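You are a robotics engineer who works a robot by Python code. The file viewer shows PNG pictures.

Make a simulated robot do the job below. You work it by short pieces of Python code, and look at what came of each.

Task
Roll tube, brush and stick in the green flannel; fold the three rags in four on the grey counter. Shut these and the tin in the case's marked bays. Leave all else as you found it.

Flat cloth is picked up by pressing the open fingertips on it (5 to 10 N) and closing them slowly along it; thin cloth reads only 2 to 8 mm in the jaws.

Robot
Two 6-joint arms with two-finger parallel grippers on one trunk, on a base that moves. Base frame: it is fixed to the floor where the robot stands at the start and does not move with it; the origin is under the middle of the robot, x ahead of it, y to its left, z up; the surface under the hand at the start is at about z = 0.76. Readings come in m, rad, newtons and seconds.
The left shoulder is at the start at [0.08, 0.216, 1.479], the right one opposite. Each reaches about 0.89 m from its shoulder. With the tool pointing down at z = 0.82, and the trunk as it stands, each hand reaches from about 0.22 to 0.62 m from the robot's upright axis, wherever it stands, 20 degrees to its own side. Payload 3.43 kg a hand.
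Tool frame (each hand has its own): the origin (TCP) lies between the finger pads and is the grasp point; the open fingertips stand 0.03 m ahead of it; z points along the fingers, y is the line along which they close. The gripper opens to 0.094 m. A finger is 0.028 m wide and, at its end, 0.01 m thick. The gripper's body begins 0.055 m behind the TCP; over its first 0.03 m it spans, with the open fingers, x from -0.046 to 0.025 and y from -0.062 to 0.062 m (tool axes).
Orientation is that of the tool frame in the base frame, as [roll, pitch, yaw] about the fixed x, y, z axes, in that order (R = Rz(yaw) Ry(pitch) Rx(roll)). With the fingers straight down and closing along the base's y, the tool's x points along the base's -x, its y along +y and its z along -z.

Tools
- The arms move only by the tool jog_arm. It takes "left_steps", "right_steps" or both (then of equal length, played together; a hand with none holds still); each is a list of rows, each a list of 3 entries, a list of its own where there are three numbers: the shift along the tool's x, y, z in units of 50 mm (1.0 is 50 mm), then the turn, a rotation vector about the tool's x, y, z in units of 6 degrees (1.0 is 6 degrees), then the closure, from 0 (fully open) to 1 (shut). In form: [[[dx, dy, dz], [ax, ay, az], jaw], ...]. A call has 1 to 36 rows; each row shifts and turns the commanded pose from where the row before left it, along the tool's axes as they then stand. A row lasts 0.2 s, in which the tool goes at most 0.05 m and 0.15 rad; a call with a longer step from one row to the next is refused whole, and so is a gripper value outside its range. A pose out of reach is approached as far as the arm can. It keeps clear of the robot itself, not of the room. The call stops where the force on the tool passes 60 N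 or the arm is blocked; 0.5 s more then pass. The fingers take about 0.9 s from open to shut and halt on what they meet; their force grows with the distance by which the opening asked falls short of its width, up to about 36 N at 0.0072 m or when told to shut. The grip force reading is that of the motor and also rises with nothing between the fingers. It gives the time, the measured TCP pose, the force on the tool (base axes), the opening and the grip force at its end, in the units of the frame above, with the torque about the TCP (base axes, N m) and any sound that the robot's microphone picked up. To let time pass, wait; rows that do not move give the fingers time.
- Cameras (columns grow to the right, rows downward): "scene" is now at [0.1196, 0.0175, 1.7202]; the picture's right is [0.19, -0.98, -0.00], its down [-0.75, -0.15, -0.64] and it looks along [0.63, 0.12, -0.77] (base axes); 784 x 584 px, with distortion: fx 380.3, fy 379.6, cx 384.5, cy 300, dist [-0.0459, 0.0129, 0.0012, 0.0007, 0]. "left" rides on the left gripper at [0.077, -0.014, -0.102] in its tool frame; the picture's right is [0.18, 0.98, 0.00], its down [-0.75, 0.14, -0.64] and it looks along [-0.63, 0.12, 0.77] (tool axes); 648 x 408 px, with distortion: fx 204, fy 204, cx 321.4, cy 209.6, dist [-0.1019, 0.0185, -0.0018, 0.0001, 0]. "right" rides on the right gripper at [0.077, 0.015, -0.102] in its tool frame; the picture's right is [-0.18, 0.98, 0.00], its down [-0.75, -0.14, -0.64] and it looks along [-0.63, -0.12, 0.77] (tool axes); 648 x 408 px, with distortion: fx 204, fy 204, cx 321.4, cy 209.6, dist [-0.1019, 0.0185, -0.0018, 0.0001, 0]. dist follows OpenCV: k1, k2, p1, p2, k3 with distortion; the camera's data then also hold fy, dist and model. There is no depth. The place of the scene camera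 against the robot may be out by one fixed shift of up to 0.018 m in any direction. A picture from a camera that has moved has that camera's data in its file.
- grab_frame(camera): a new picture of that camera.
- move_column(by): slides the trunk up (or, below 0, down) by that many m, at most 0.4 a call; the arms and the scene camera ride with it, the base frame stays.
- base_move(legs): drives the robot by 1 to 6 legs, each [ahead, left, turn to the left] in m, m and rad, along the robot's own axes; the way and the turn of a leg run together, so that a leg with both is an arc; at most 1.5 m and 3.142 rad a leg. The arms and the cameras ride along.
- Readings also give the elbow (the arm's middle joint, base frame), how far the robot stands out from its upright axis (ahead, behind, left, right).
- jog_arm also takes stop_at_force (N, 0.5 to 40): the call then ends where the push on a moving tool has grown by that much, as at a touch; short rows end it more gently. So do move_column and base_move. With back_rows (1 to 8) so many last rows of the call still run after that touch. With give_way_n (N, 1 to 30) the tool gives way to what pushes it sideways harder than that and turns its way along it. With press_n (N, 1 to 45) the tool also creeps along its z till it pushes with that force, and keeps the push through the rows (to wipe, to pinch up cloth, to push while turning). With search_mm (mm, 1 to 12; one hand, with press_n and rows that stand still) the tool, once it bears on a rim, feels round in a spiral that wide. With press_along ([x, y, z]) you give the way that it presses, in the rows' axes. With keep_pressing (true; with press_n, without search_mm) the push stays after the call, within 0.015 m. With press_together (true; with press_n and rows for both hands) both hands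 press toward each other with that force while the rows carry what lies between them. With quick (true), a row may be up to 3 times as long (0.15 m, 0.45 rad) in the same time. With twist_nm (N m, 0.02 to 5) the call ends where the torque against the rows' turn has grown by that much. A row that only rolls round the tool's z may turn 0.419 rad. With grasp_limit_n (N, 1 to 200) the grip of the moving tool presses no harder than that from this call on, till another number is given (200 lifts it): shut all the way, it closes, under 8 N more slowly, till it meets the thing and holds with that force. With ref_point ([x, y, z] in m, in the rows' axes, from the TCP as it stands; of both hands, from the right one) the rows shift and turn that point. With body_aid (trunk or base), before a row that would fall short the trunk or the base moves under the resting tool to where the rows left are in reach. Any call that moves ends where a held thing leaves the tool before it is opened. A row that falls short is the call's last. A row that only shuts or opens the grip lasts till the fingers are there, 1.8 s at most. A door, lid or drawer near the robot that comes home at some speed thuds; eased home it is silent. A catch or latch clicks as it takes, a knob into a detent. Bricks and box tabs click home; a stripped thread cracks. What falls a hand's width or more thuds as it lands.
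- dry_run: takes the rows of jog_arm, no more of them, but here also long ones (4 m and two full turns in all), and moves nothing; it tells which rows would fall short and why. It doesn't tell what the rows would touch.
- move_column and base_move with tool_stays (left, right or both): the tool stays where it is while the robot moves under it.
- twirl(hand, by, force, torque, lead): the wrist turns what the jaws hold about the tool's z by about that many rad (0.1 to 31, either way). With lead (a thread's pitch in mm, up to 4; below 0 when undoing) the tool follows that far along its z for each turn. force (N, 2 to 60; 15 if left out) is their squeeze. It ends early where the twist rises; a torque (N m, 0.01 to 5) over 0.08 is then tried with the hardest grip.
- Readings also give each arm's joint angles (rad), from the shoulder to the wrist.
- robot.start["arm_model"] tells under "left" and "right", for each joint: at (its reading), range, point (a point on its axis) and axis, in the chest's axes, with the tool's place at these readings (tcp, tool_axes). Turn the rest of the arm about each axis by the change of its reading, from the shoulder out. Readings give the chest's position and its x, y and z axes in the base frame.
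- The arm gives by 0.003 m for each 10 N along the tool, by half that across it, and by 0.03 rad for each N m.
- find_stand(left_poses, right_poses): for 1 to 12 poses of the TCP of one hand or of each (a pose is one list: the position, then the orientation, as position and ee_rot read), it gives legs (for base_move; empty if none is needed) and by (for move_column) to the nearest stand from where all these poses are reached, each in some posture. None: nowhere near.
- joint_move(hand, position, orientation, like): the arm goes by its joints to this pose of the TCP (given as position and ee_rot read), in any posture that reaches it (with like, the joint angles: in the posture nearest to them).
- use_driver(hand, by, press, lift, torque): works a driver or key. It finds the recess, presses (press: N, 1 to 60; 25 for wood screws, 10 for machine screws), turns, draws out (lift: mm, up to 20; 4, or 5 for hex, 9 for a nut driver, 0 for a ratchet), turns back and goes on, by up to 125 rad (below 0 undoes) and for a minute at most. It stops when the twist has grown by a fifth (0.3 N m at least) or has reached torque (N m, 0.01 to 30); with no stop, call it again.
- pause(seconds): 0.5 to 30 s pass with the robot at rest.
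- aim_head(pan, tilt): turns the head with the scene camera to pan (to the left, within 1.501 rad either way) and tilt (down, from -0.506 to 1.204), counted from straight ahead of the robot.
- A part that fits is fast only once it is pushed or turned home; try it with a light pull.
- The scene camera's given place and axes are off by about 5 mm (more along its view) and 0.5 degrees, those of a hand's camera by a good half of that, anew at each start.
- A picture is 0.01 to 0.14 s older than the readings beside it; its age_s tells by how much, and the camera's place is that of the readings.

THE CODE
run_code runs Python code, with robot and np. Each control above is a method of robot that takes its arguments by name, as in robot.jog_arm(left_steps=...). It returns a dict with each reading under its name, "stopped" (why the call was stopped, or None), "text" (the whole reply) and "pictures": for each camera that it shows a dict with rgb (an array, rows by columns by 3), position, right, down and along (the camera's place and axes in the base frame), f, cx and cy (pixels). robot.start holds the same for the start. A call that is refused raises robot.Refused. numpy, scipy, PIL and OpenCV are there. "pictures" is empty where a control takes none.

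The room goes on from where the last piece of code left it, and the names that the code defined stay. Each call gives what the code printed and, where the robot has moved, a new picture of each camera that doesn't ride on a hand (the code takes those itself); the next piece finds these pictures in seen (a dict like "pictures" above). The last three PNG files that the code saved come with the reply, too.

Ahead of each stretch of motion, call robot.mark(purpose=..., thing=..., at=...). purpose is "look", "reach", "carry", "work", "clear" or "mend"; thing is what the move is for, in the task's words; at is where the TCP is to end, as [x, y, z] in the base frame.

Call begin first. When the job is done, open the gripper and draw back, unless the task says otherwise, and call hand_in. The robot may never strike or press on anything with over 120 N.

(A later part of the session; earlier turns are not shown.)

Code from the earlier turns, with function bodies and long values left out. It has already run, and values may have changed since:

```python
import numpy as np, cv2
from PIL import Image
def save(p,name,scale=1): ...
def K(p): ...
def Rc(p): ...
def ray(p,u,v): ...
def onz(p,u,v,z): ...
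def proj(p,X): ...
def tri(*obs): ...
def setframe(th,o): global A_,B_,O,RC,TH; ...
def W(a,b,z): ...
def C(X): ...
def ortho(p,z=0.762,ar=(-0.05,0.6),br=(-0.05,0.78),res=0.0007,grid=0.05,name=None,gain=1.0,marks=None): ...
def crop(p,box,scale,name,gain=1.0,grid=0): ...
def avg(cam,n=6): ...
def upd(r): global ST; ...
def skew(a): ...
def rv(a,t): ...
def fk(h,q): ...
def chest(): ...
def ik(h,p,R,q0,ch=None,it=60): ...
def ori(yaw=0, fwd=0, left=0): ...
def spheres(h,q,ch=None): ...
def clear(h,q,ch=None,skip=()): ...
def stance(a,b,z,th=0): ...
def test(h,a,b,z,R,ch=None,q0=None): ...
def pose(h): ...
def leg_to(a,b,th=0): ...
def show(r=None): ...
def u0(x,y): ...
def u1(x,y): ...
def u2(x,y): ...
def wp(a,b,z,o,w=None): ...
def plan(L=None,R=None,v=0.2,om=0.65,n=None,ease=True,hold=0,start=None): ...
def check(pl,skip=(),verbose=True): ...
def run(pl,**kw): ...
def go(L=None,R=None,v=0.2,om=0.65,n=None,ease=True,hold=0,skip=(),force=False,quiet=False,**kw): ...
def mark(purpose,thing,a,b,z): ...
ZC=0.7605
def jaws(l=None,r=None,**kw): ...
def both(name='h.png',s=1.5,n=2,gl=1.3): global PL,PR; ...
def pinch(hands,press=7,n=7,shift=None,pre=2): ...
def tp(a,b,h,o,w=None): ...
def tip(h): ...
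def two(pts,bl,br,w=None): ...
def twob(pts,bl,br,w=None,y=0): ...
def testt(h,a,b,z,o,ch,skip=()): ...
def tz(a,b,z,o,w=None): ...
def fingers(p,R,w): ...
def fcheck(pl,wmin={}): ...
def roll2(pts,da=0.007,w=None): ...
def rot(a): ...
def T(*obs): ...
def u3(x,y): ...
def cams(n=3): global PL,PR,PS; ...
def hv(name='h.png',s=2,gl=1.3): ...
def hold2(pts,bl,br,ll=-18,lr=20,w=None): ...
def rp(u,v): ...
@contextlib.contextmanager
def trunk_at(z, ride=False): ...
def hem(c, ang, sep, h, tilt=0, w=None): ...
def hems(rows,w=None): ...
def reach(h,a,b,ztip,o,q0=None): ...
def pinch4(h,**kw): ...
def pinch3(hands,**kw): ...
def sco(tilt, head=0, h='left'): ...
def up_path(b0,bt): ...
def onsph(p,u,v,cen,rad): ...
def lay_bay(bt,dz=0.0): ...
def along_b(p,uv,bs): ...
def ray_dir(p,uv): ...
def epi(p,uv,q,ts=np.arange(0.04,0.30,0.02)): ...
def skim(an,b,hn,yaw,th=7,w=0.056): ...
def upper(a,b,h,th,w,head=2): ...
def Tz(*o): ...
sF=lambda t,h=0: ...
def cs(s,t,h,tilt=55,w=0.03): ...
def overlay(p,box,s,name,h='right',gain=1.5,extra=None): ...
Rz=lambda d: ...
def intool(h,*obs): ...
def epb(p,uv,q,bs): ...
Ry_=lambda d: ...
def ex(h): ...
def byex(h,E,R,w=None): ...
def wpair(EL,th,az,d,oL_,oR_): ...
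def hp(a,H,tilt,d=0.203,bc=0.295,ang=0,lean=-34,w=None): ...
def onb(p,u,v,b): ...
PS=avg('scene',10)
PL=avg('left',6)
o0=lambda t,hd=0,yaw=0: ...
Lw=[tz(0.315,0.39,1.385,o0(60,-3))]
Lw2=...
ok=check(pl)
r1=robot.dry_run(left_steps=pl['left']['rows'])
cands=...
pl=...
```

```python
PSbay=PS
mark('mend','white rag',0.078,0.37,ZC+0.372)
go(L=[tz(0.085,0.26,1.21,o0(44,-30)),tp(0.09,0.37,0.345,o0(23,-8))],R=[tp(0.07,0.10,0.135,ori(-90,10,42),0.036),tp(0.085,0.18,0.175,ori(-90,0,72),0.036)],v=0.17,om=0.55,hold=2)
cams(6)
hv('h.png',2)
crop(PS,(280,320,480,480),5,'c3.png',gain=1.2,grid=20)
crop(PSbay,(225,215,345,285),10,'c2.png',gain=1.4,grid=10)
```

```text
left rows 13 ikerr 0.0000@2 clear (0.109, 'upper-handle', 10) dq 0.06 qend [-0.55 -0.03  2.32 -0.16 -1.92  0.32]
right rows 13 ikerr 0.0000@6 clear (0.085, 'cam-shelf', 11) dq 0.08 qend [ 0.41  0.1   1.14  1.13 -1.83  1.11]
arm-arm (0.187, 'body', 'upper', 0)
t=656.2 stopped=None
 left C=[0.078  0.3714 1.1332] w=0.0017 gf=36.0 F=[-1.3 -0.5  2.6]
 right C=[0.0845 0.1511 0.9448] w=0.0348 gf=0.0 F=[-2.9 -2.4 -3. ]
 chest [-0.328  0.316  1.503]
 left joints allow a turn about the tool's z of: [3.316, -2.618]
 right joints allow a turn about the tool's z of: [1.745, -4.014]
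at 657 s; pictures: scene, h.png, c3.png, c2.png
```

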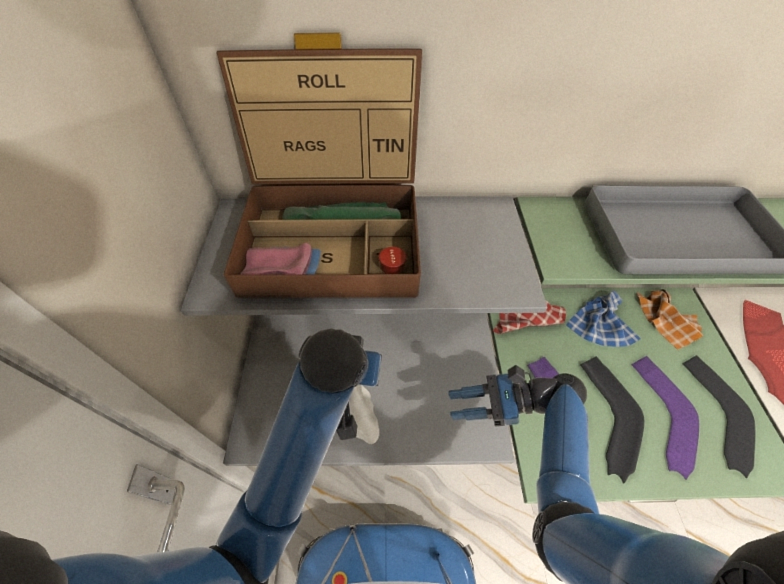

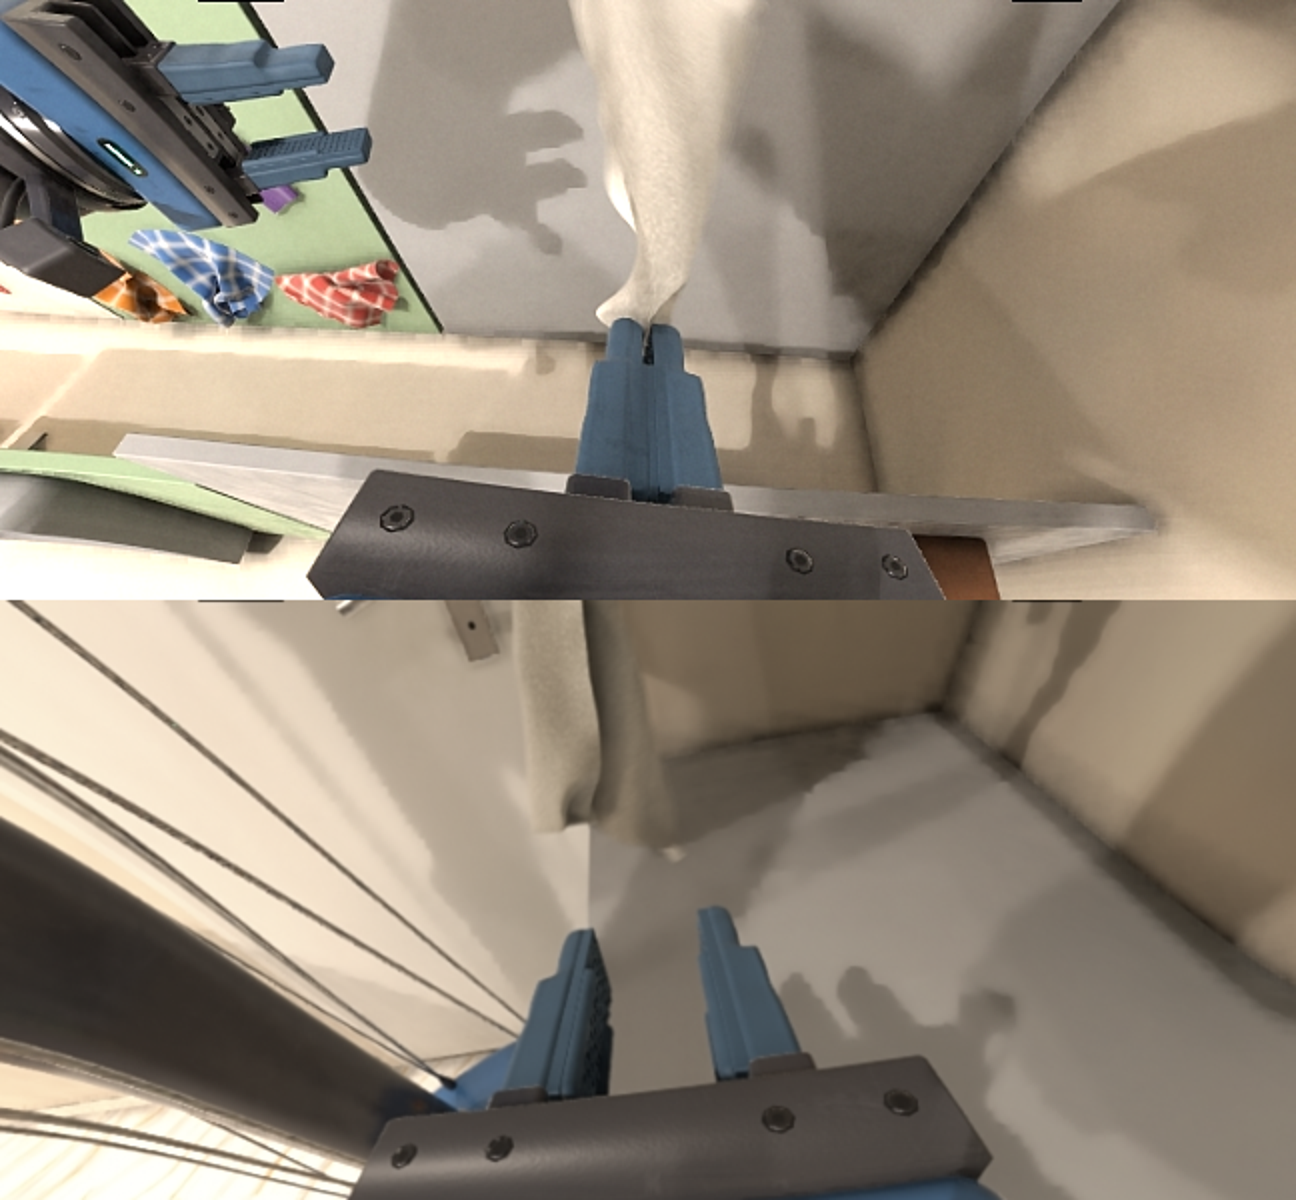

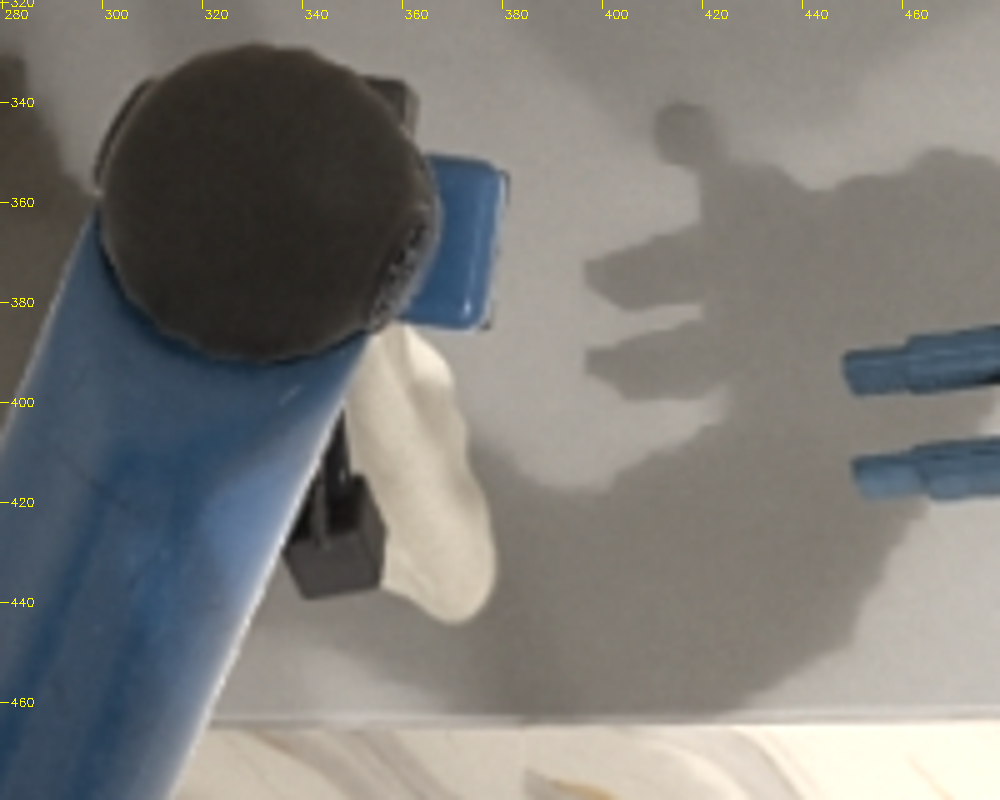

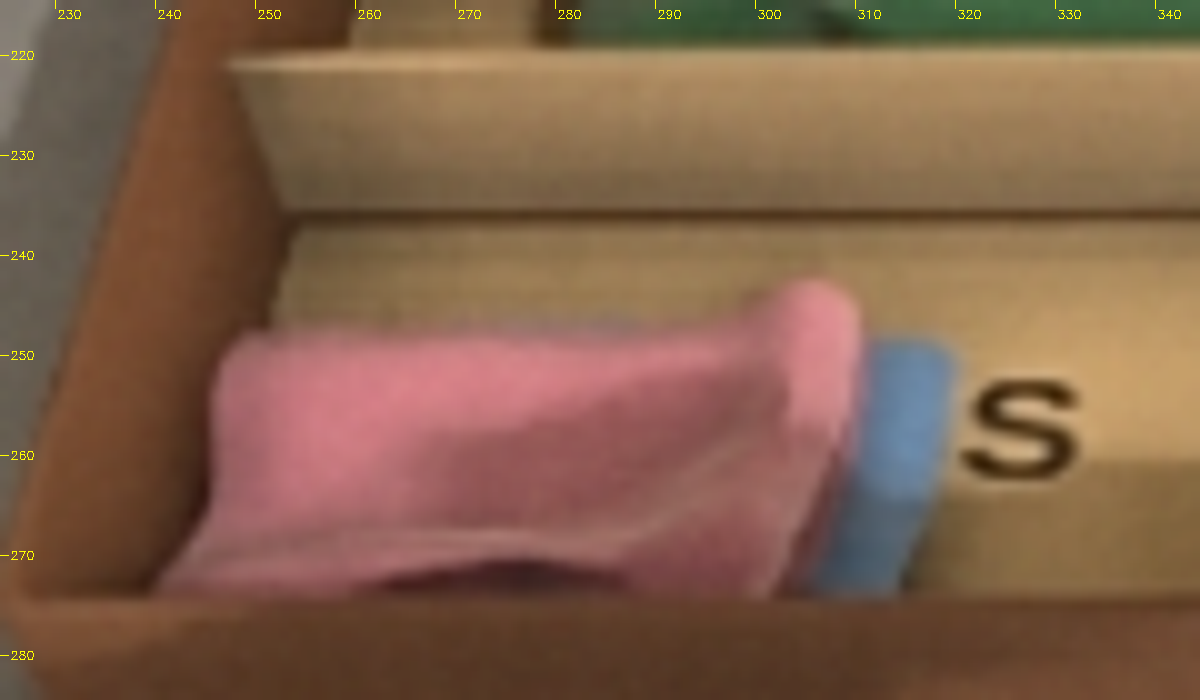

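```python
def enh(p,box,s,name=None,grid=10,lo=1,hi=99.7):
    x0,y0,x1,y1=box; q=dict(p); a=p['rgb'].astype(float); sub=a[y0:y1,x0:x1]
    l,h=np.percentile(sub,lo),np.percentile(sub,hi); q['rgb']=np.clip((a-l)/(h-l)*255,0,255)
    return crop(q,box,s,name,grid=grid)
PR=avg('right',14);PL=avg('left',10);PS=avg('scene',10)
enh(PR,(235,0,375,150),8,'c.png')
enh(PL,(260,0,400,190),6,'c2.png')
enh(PS,(335,375,395,455),12,'c3.png');
```

```text
at 659 s; pictures: c.png, c2.png, c3.png
```

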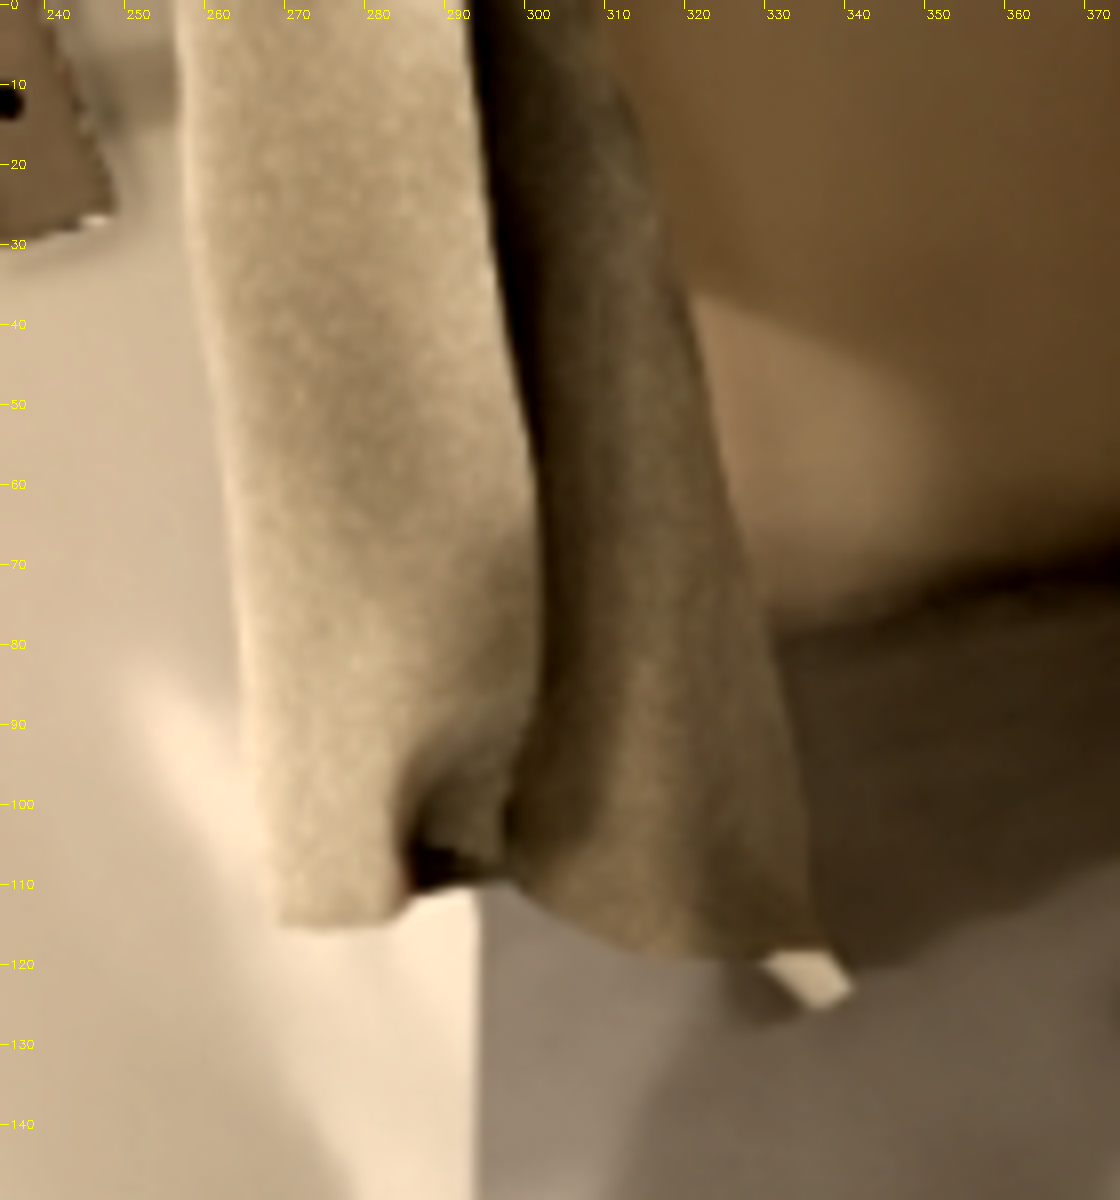

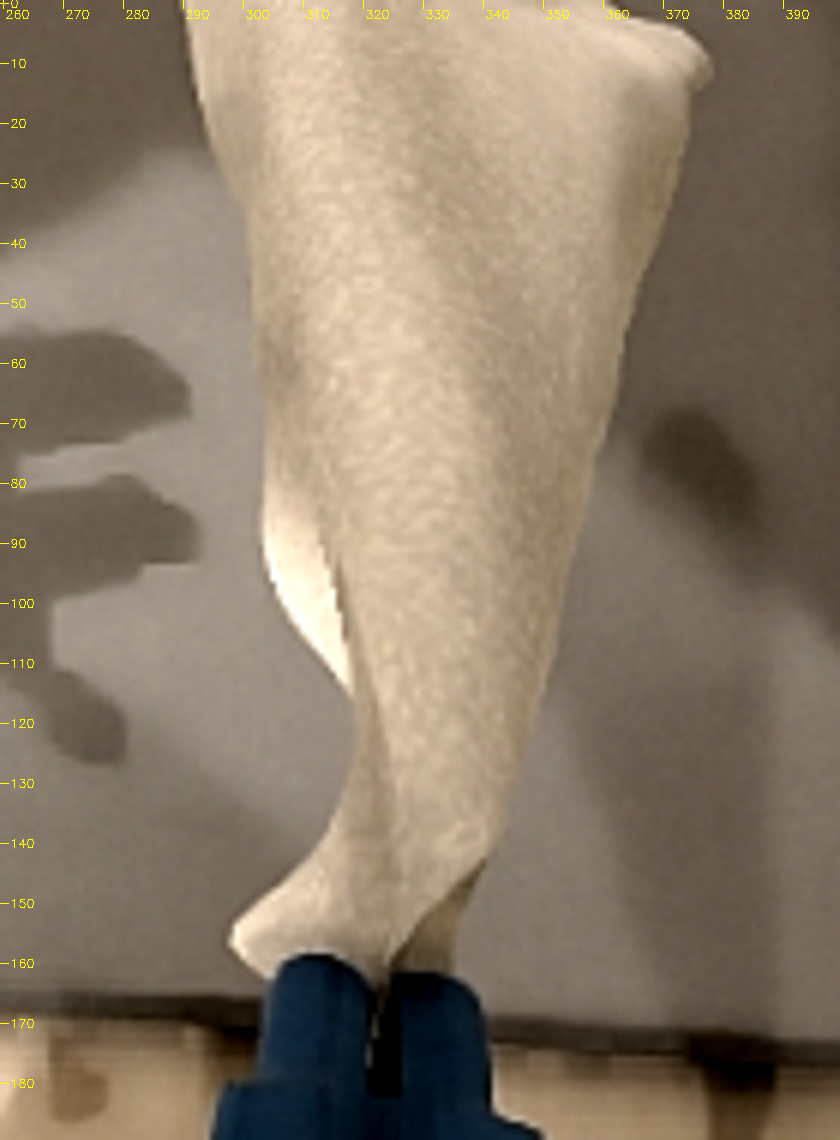

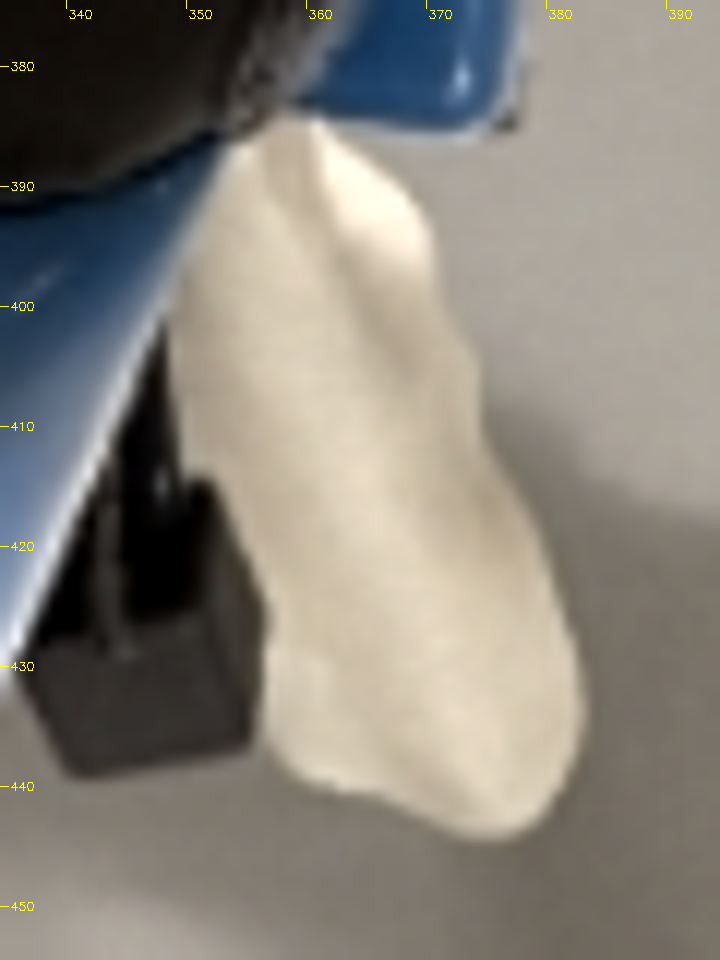

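```python
mark('mend','white rag',0.088,0.395,ZC+0.375)
go(L=[tp(0.09,0.375,0.35,ori(-45,19,-18)),tp(0.092,0.38,0.35,ori(-90,10,-34))],v=0.12,om=0.6,hold=3)
PR=avg('right',12);PL=avg('left',8);PS=avg('scene',10)
enh(PR,(235,0,395,160),7,'c.png')
enh(PL,(230,0,400,190),6,'c2.png')
enh(PS,(315,345,415,455),9,'c3.png');
```

```text
left rows 16 ikerr 0.0000@3 clear (0.085, 'body-cfront', 13) dq 0.13 qend [-0.08 -0.03  2.25  0.6  -1.9  -1.15]
arm-arm (0.247, 'cam', 'upper', 0)
t=662.4 stopped=None
 left C=[0.0876 0.3962 1.1351] w=0.0017 gf=35.8 F=[1.1 0.6 1.3]
 right C=[0.0846 0.151  0.9447] w=0.0348 gf=0.0 F=[-2.9 -2.4 -3. ]
 chest [-0.328  0.316  1.503]
 left joints allow a turn about the tool's z of: [1.745, -4.014]
at 663 s; pictures: scene, c.png, c2.png, c3.png
```

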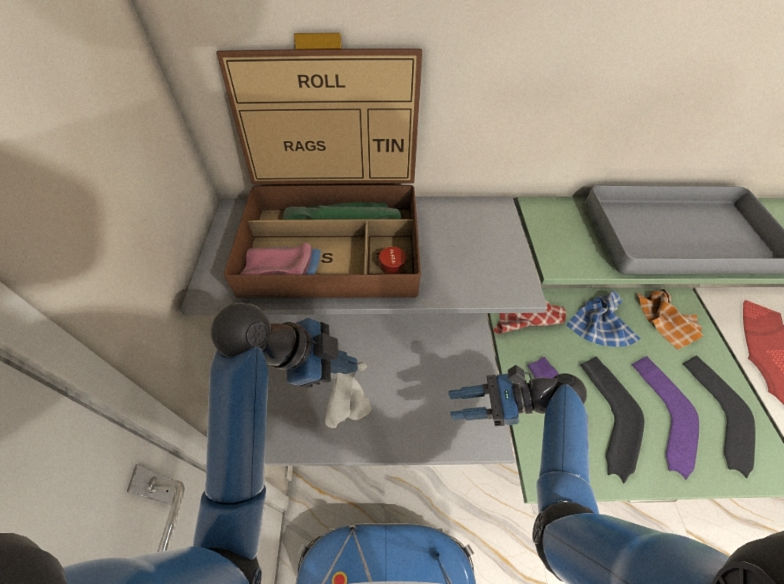

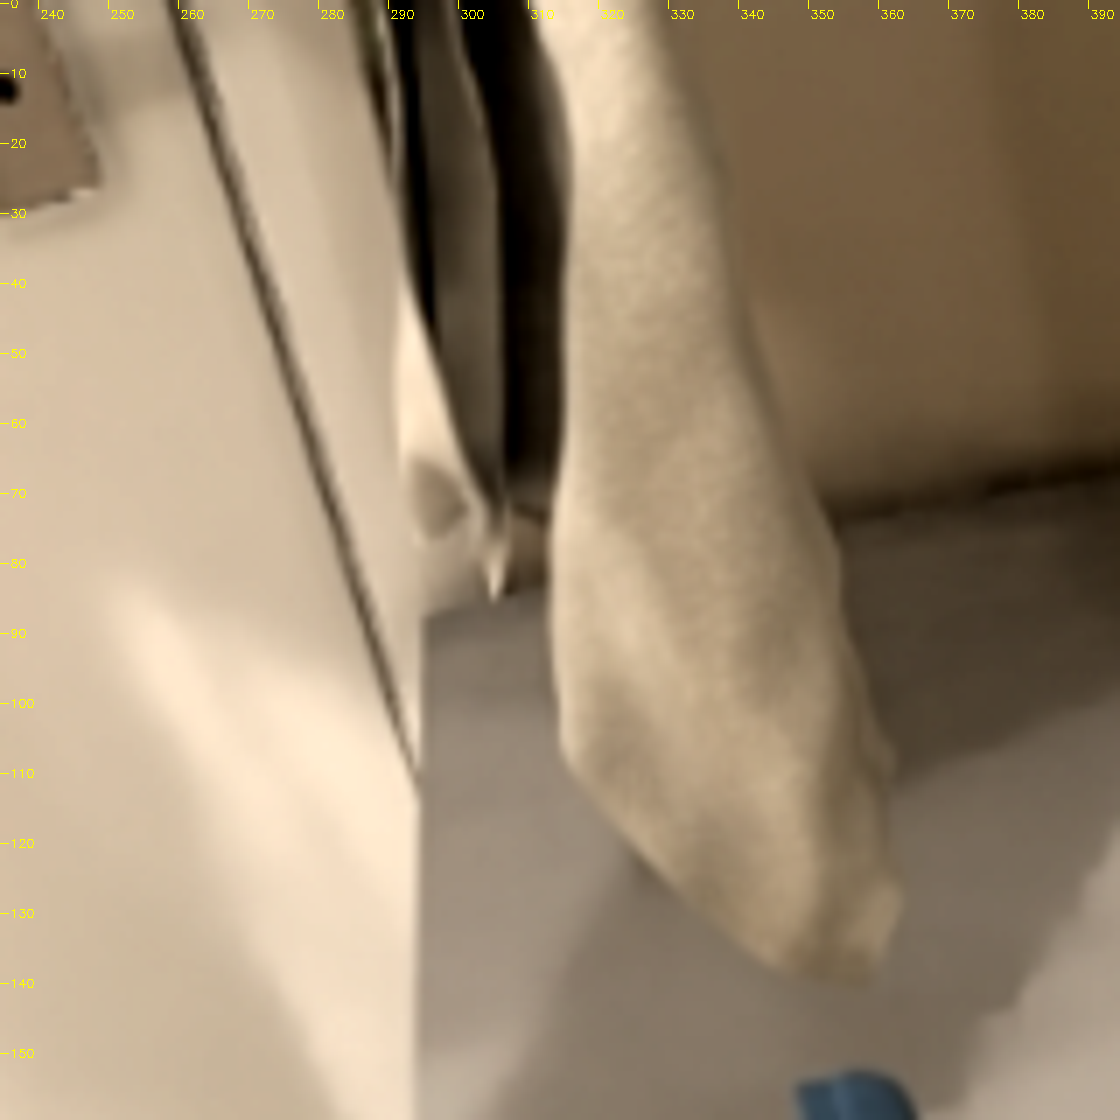

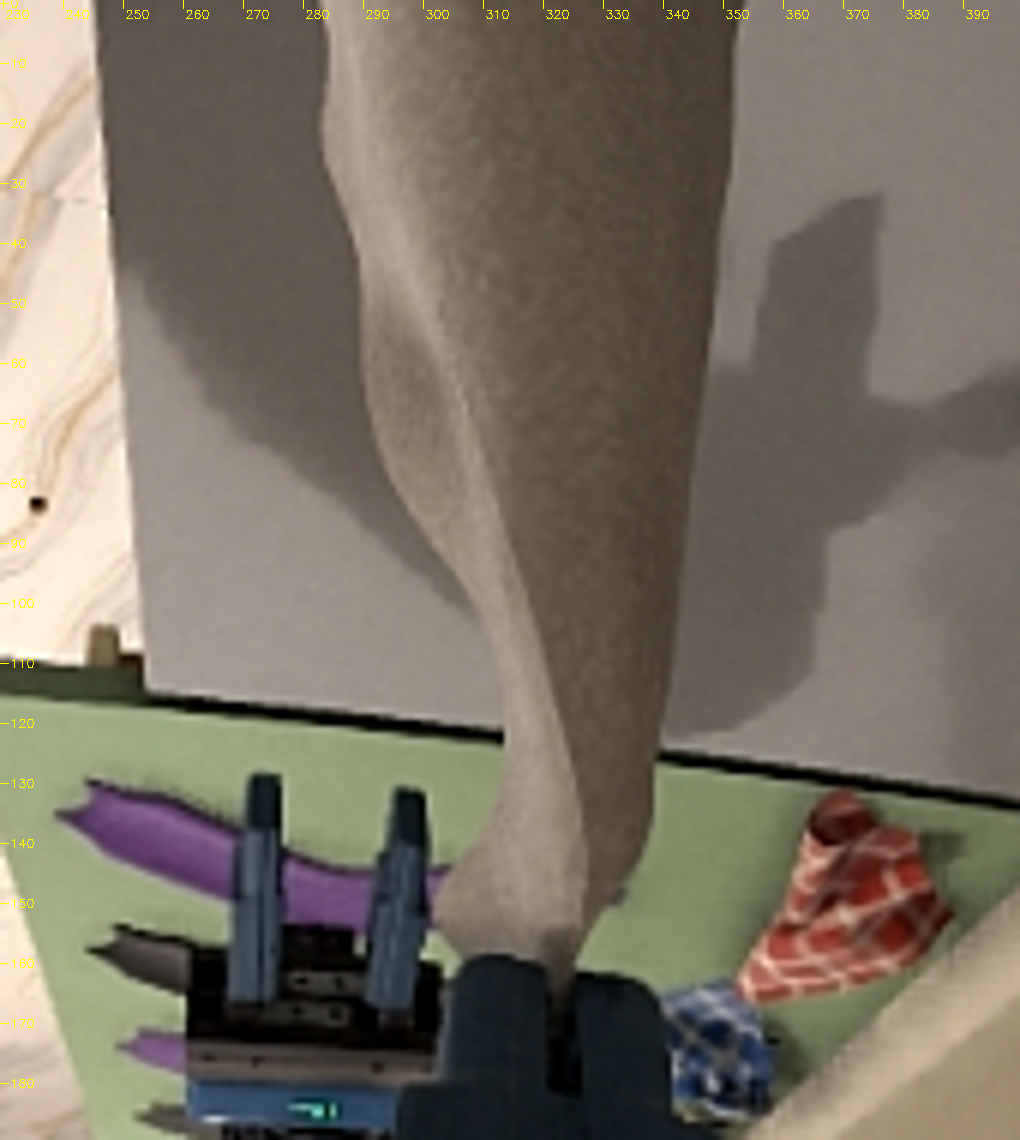

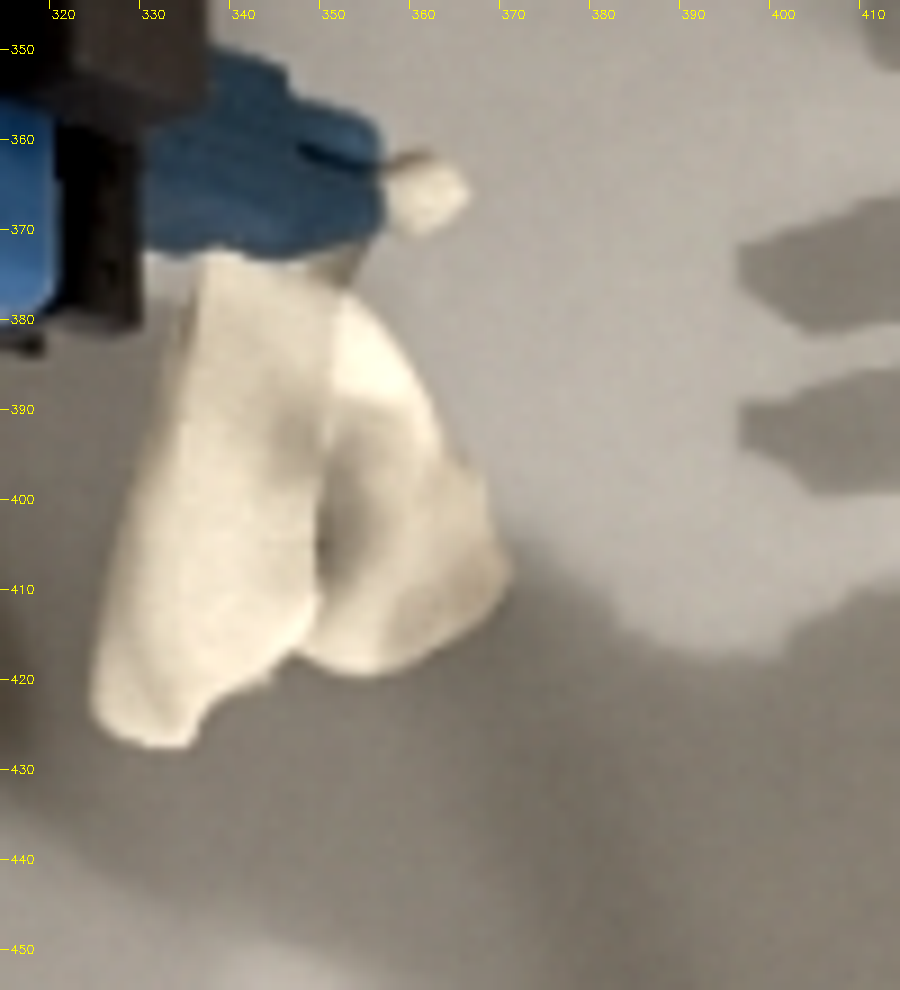

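```python
for uv in[(305,85),(306,70),(297,77),(314,105),(358,140),(363,128)]:
    print(uv); epb(PR,uv,[PS],np.arange(0.33,0.46,0.02))
```

```text
(305, 85)
0.33 [0.074 0.33  0.174] dist to L tip 0.184 [array([378., 408.])]
0.35 [0.072 0.35  0.165] dist to L tip 0.189 [array([369., 410.])]
0.37 [0.07  0.37  0.156] dist to L tip 0.196 [array([360., 413.])]
0.39 [0.067 0.39  0.146] dist to L tip 0.206 [array([351., 415.])]
0.41 [0.065 0.41  0.137] dist to L tip 0.217 [array([343., 417.])]
0.43 [0.063 0.43  0.128] dist to L tip 0.230 [array([334., 419.])]
0.45 [0.061 0.45  0.119] dist to L tip 0.244 [array([326., 422.])]
(306, 70)
0.33 [0.079 0.33  0.19 ] dist to L tip 0.168 [array([378., 403.])]
0.35 [0.077 0.35  0.182] dist to L tip 0.171 [array([369., 405.])]
0.37 [0.075 0.37  0.174] dist to L tip 0.177 [array([360., 407.])]
0.39 [0.074 0.39  0.167] dist to L tip 0.185 [array([351., 409.])]
0.41 [0.072 0.41  0.159] dist to L tip 0.195 [array([342., 411.])]
0.43 [0.071 0.43  0.151] dist to L tip 0.207 [array([333., 413.])]
0.45 [0.069 0.45  0.143] dist to L tip 0.220 [array([325., 415.])]
(297, 77)
0.33 [0.067 0.33  0.185] dist to L tip 0.175 [array([378., 409.])]
0.35 [0.064 0.35  0.177] dist to L tip 0.178 [array([369., 412.])]
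0.37 [0.062 0.37  0.168] dist to L tip 0.185 [array([360., 414.])]
0.39 [0.059 0.39  0.16 ] dist to L tip 0.193 [array([351., 417.])]
0.41 [0.056 0.41  0.152] dist to L tip 0.204 [array([342., 419.])]
0.43 [0.054 0.43  0.144] dist to L tip 0.216 [array([333., 421.])]
0.45 [0.051 0.45  0.135] dist to L tip 0.230 [array([324., 424.])]
(314, 105)
0.33 [0.079 0.33  0.146] dist to L tip 0.210 [array([379., 410.])]
0.35 [0.077 0.35  0.135] dist to L tip 0.218 [array([370., 412.])]
0.37 [0.076 0.37  0.124] dist to L tip 0.227 [array([361., 415.])]
0.39 [0.074 0.39  0.112] dist to L tip 0.239 [array([353., 417.])]
0.41 [0.072 0.41  0.101] dist to L tip 0.252 [array([344., 419.])]
0.43 [0.071 0.43  0.09 ] dist to L tip 0.266 [array([336., 422.])]
0.45 [0.069 0.45  0.079] dist to L tip 0.282 [array([328., 424.])]
(358, 140)
0.33 [0.133 0.33  0.077] dist to L tip 0.281 [array([379., 398.])]
0.35 [0.136 0.35  0.06 ] dist to L tip 0.295 [array([371., 400.])]
0.37 [0.139 0.37  0.043] dist to L tip 0.310 [array([364., 401.])]
0.39 [0.141 0.39  0.027] dist to L tip 0.327 [array([356., 402.])]
0.41 [0.144 0.41  0.01 ] dist to L tip 0.346 [array([349., 404.])]
0.43 [ 0.147  0.43  -0.007] dist to L tip 0.365 [array([342., 405.])]
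0.45 [ 0.149  0.45  -0.024] dist to L tip 0.385 [array([335., 406.])]
(363, 128)
0.33 [0.141 0.33  0.097] dist to L tip 0.262 [array([379., 392.])]
0.35 [0.145 0.35  0.082] dist to L tip 0.275 [array([371., 393.])]
0.37 [0.148 0.37  0.067] dist to L tip 0.289 [array([363., 394.])]
0.39 [0.151 0.39  0.052] dist to L tip 0.304 [array([356., 395.])]
0.41 [0.155 0.41  0.036] dist to L tip 0.321 [array([348., 396.])]
0.43 [0.158 0.43  0.021] dist to L tip 0.339 [array([341., 397.])]
0.45 [0.161 0.45  0.006] dist to L tip 0.358 [array([334., 398.])]
at 663 s; pictures: none, as the robot has not moved
```

```python
oR=Rz(-15)@ori(-90,0,76)
mark('mend','white rag',0.043,0.322,ZC+0.16)
go(R=[tp(0.055,0.28,0.165,Rz(-11)@ori(-90,0,75),0.028),tp(0.050,0.348,0.153,oR,0.026)],v=0.14,om=0.5,hold=1)
PR=avg('right',12);PL=avg('left',8);PS=avg('scene',10)
enh(PR,(235,60,395,220),7,'c.png')
enh(PS,(315,365,405,455),11,'c3.png');
```

```text
right rows 9 ikerr 0.0000@2 clear (0.085, 'cam-shelf', 0) dq 0.12 qend [-0.11 -0.19  1.31  1.5  -1.13  1.19]
arm-arm (0.208, 'body', 'cam', 8)
t=665.1 stopped=None
 left C=[0.0871 0.397  1.1346] w=0.0017 gf=35.8 F=[ 0.7 -1.1  0.7]
 right C=[0.042  0.3202 0.9208] w=0.0259 gf=0.0 F=[-3.5 -1.6 -0.2]
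 chest [-0.327  0.316  1.503]
 right joints allow a turn about the tool's z of: [1.745, -4.189]
at 665 s; pictures: scene, c.png, c3.png
```

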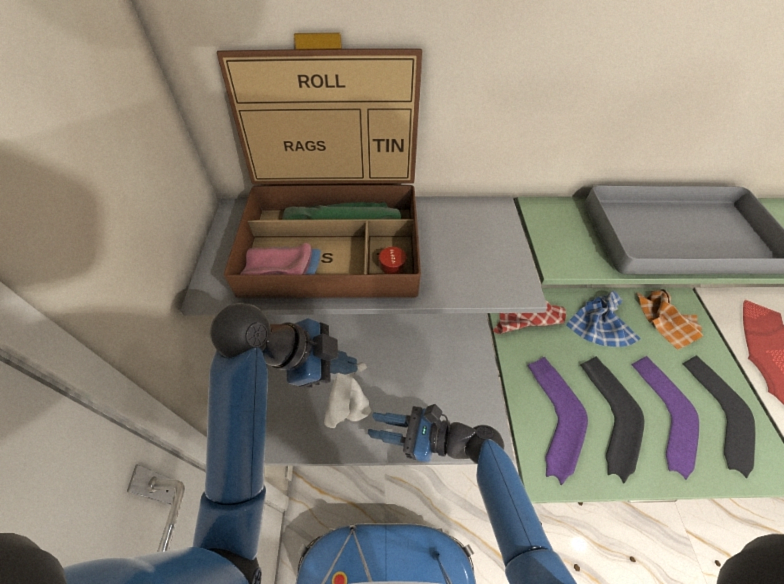

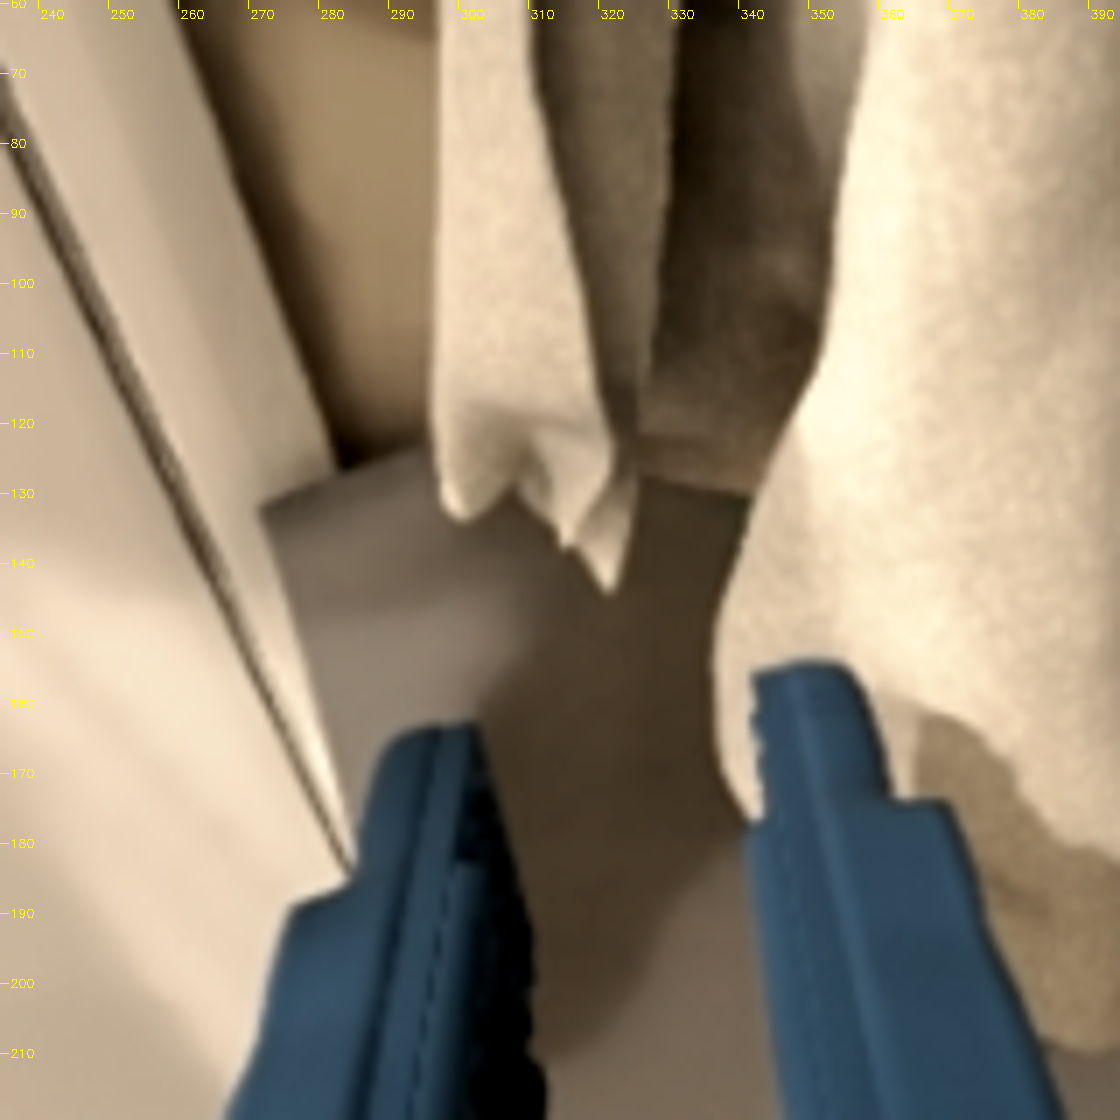

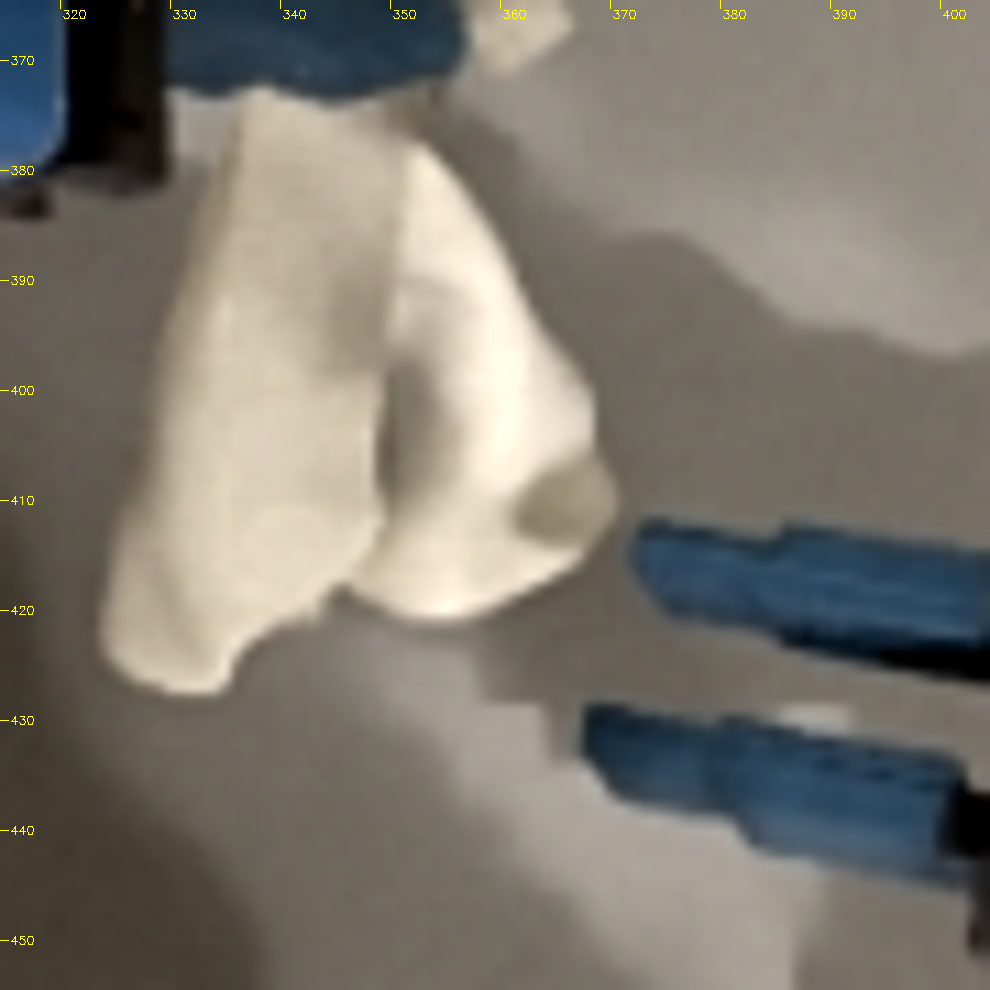

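```python
def moved(p,h,P0,R0):
    P,R=pose(h); q=dict(p); M=R0@R.T
    q['position']=P0+M@(np.array(p['position'])-P)
    for k in('right','down','along'): q[k]=M@np.array(p[k])
    return q
PRo=moved(PR,'right',W(0.0846,0.151,0.9447),ori(-90,0,72))
print('inner corner',intool('right',(PR,321.5,144),(PRo,305,85)))
print('outer corner',intool('right',(PR,315,138),(PS,343.5,420.5)))
print('outer bulge',intool('right',(PR,322,124),(PS,349.5,412)))
print('outer bulge2',intool('right',(PR,322,124),(PRo,305.5,72)))
print('left lobe',intool('right',(PR,300,134),(PS,333,427.5)))
for uv in[(317,100),(311,70),(329,95),(331,60)]:
    print(uv); epb(PR,uv,[PS,PRo],np.arange(0.38,0.43,0.01))
enh(PR,(275,0,375,160),7,'c.png');
```

```text
inner corner (array([-0.0007,  0.0002,  0.094 ]), array([0.065, 0.408, 0.137]), [0.0002, 0.0002])
outer corner (array([ 0.0073, -0.0066,  0.0893]), array([0.058, 0.407, 0.146]), [0.0025, 0.0025])
outer bulge (array([0.0253, 0.0058, 0.0725]), array([0.067, 0.393, 0.167]), [0.0002, 0.0002])
outer bulge2 (array([0.0176, 0.004 , 0.0955]), array([0.07 , 0.413, 0.154]), [0.0007, 0.0007])
left lobe (array([ 0.0065, -0.0243,  0.1092]), array([0.046, 0.43 , 0.14 ]), [0.0039, 0.0039])
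(317, 100)
0.38 [0.064 0.38  0.194] dist to L tip 0.158 [array([355., 409.]), array([294.,  52.])]
0.39 [0.066 0.39  0.189] dist to L tip 0.163 [array([350., 409.]), array([296.,  53.])]
0.4 [0.068 0.4   0.184] dist to L tip 0.168 [array([346., 409.]), array([299.,  53.])]
0.41 [0.07 0.41 0.18] dist to L tip 0.174 [array([341., 409.]), array([301.,  54.])]
0.42 [0.072 0.42  0.175] dist to L tip 0.180 [array([337., 409.]), array([303.,  55.])]
(311, 70)
0.38 [0.064 0.38  0.214] dist to L tip 0.139 [array([354., 406.]), array([289.,  35.])]
0.39 [0.066 0.39  0.21 ] dist to L tip 0.142 [array([349., 406.]), array([292.,  35.])]
0.4 [0.068 0.4   0.207] dist to L tip 0.146 [array([345., 405.]), array([294.,  35.])]
0.41 [0.07  0.41  0.204] dist to L tip 0.151 [array([340., 405.]), array([297.,  35.])]
0.42 [0.072 0.42  0.2  ] dist to L tip 0.156 [array([336., 404.]), array([299.,  35.])]
(329, 95)
0.38 [0.073 0.38  0.195] dist to L tip 0.156 [array([355., 405.]), array([300.,  50.])]
0.39 [0.076 0.39  0.19 ] dist to L tip 0.161 [array([350., 404.]), array([303.,  50.])]
0.4 [0.078 0.4   0.185] dist to L tip 0.166 [array([346., 404.]), array([306.,  51.])]
0.41 [0.081 0.41  0.181] dist to L tip 0.172 [array([341., 404.]), array([309.,  52.])]
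0.42 [0.083 0.42  0.176] dist to L tip 0.178 [array([337., 403.]), array([311.,  52.])]
(331, 60)
0.38 [0.078 0.38  0.216] dist to L tip 0.135 [array([354., 399.]), array([300.,  30.])]
0.39 [0.081 0.39  0.213] dist to L tip 0.138 [array([350., 398.]), array([303.,  30.])]
0.4 [0.084 0.4   0.21 ] dist to L tip 0.142 [array([345., 397.]), array([306.,  30.])]
0.41 [0.087 0.41  0.206] dist to L tip 0.146 [array([340., 397.]), array([309.,  30.])]
0.42 [0.09  0.42  0.203] dist to L tip 0.152 [array([336., 396.]), array([311.,  30.])]
at 665 s; pictures: c.png
```

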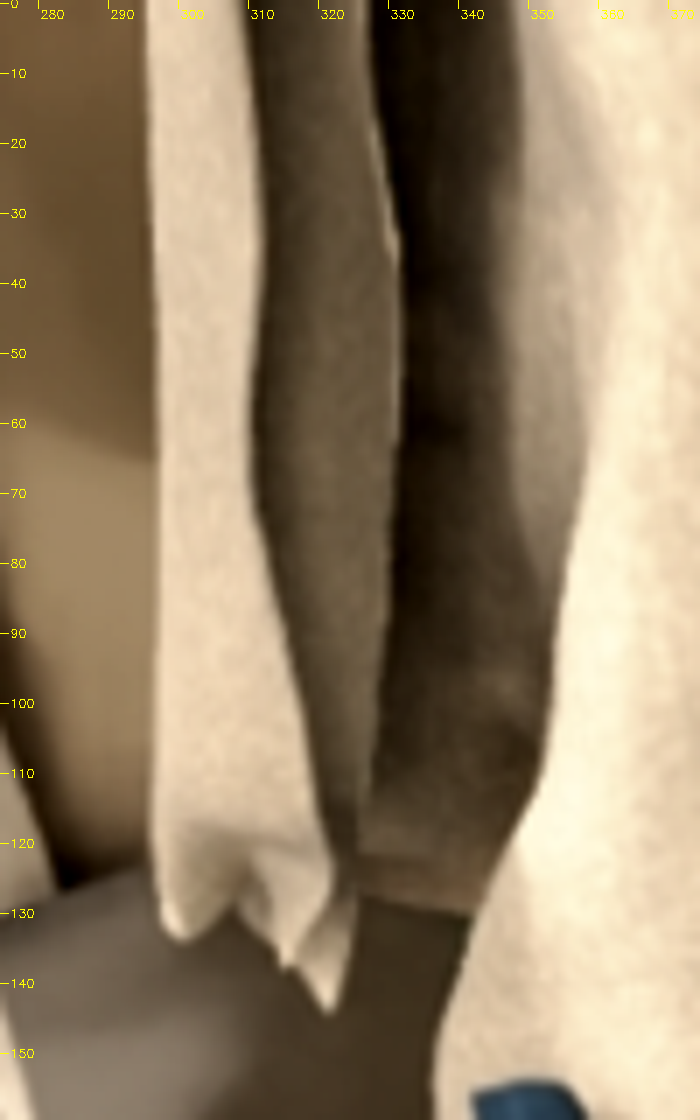

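```python
mark('mend','white rag',0.043,0.352,ZC+0.21)
go(R=[tp(0.049,0.378,0.203,oR,0.024)],v=0.1,om=0.5,hold=1,quiet=True)
PR=avg('right',10);PS=avg('scene',8)
enh(PR,(255,90,395,240),7,'c.png')
enh(PS,(315,365,405,455),11,'c3.png');
```

```text
at 666 s; pictures: scene, c.png, c3.png
```

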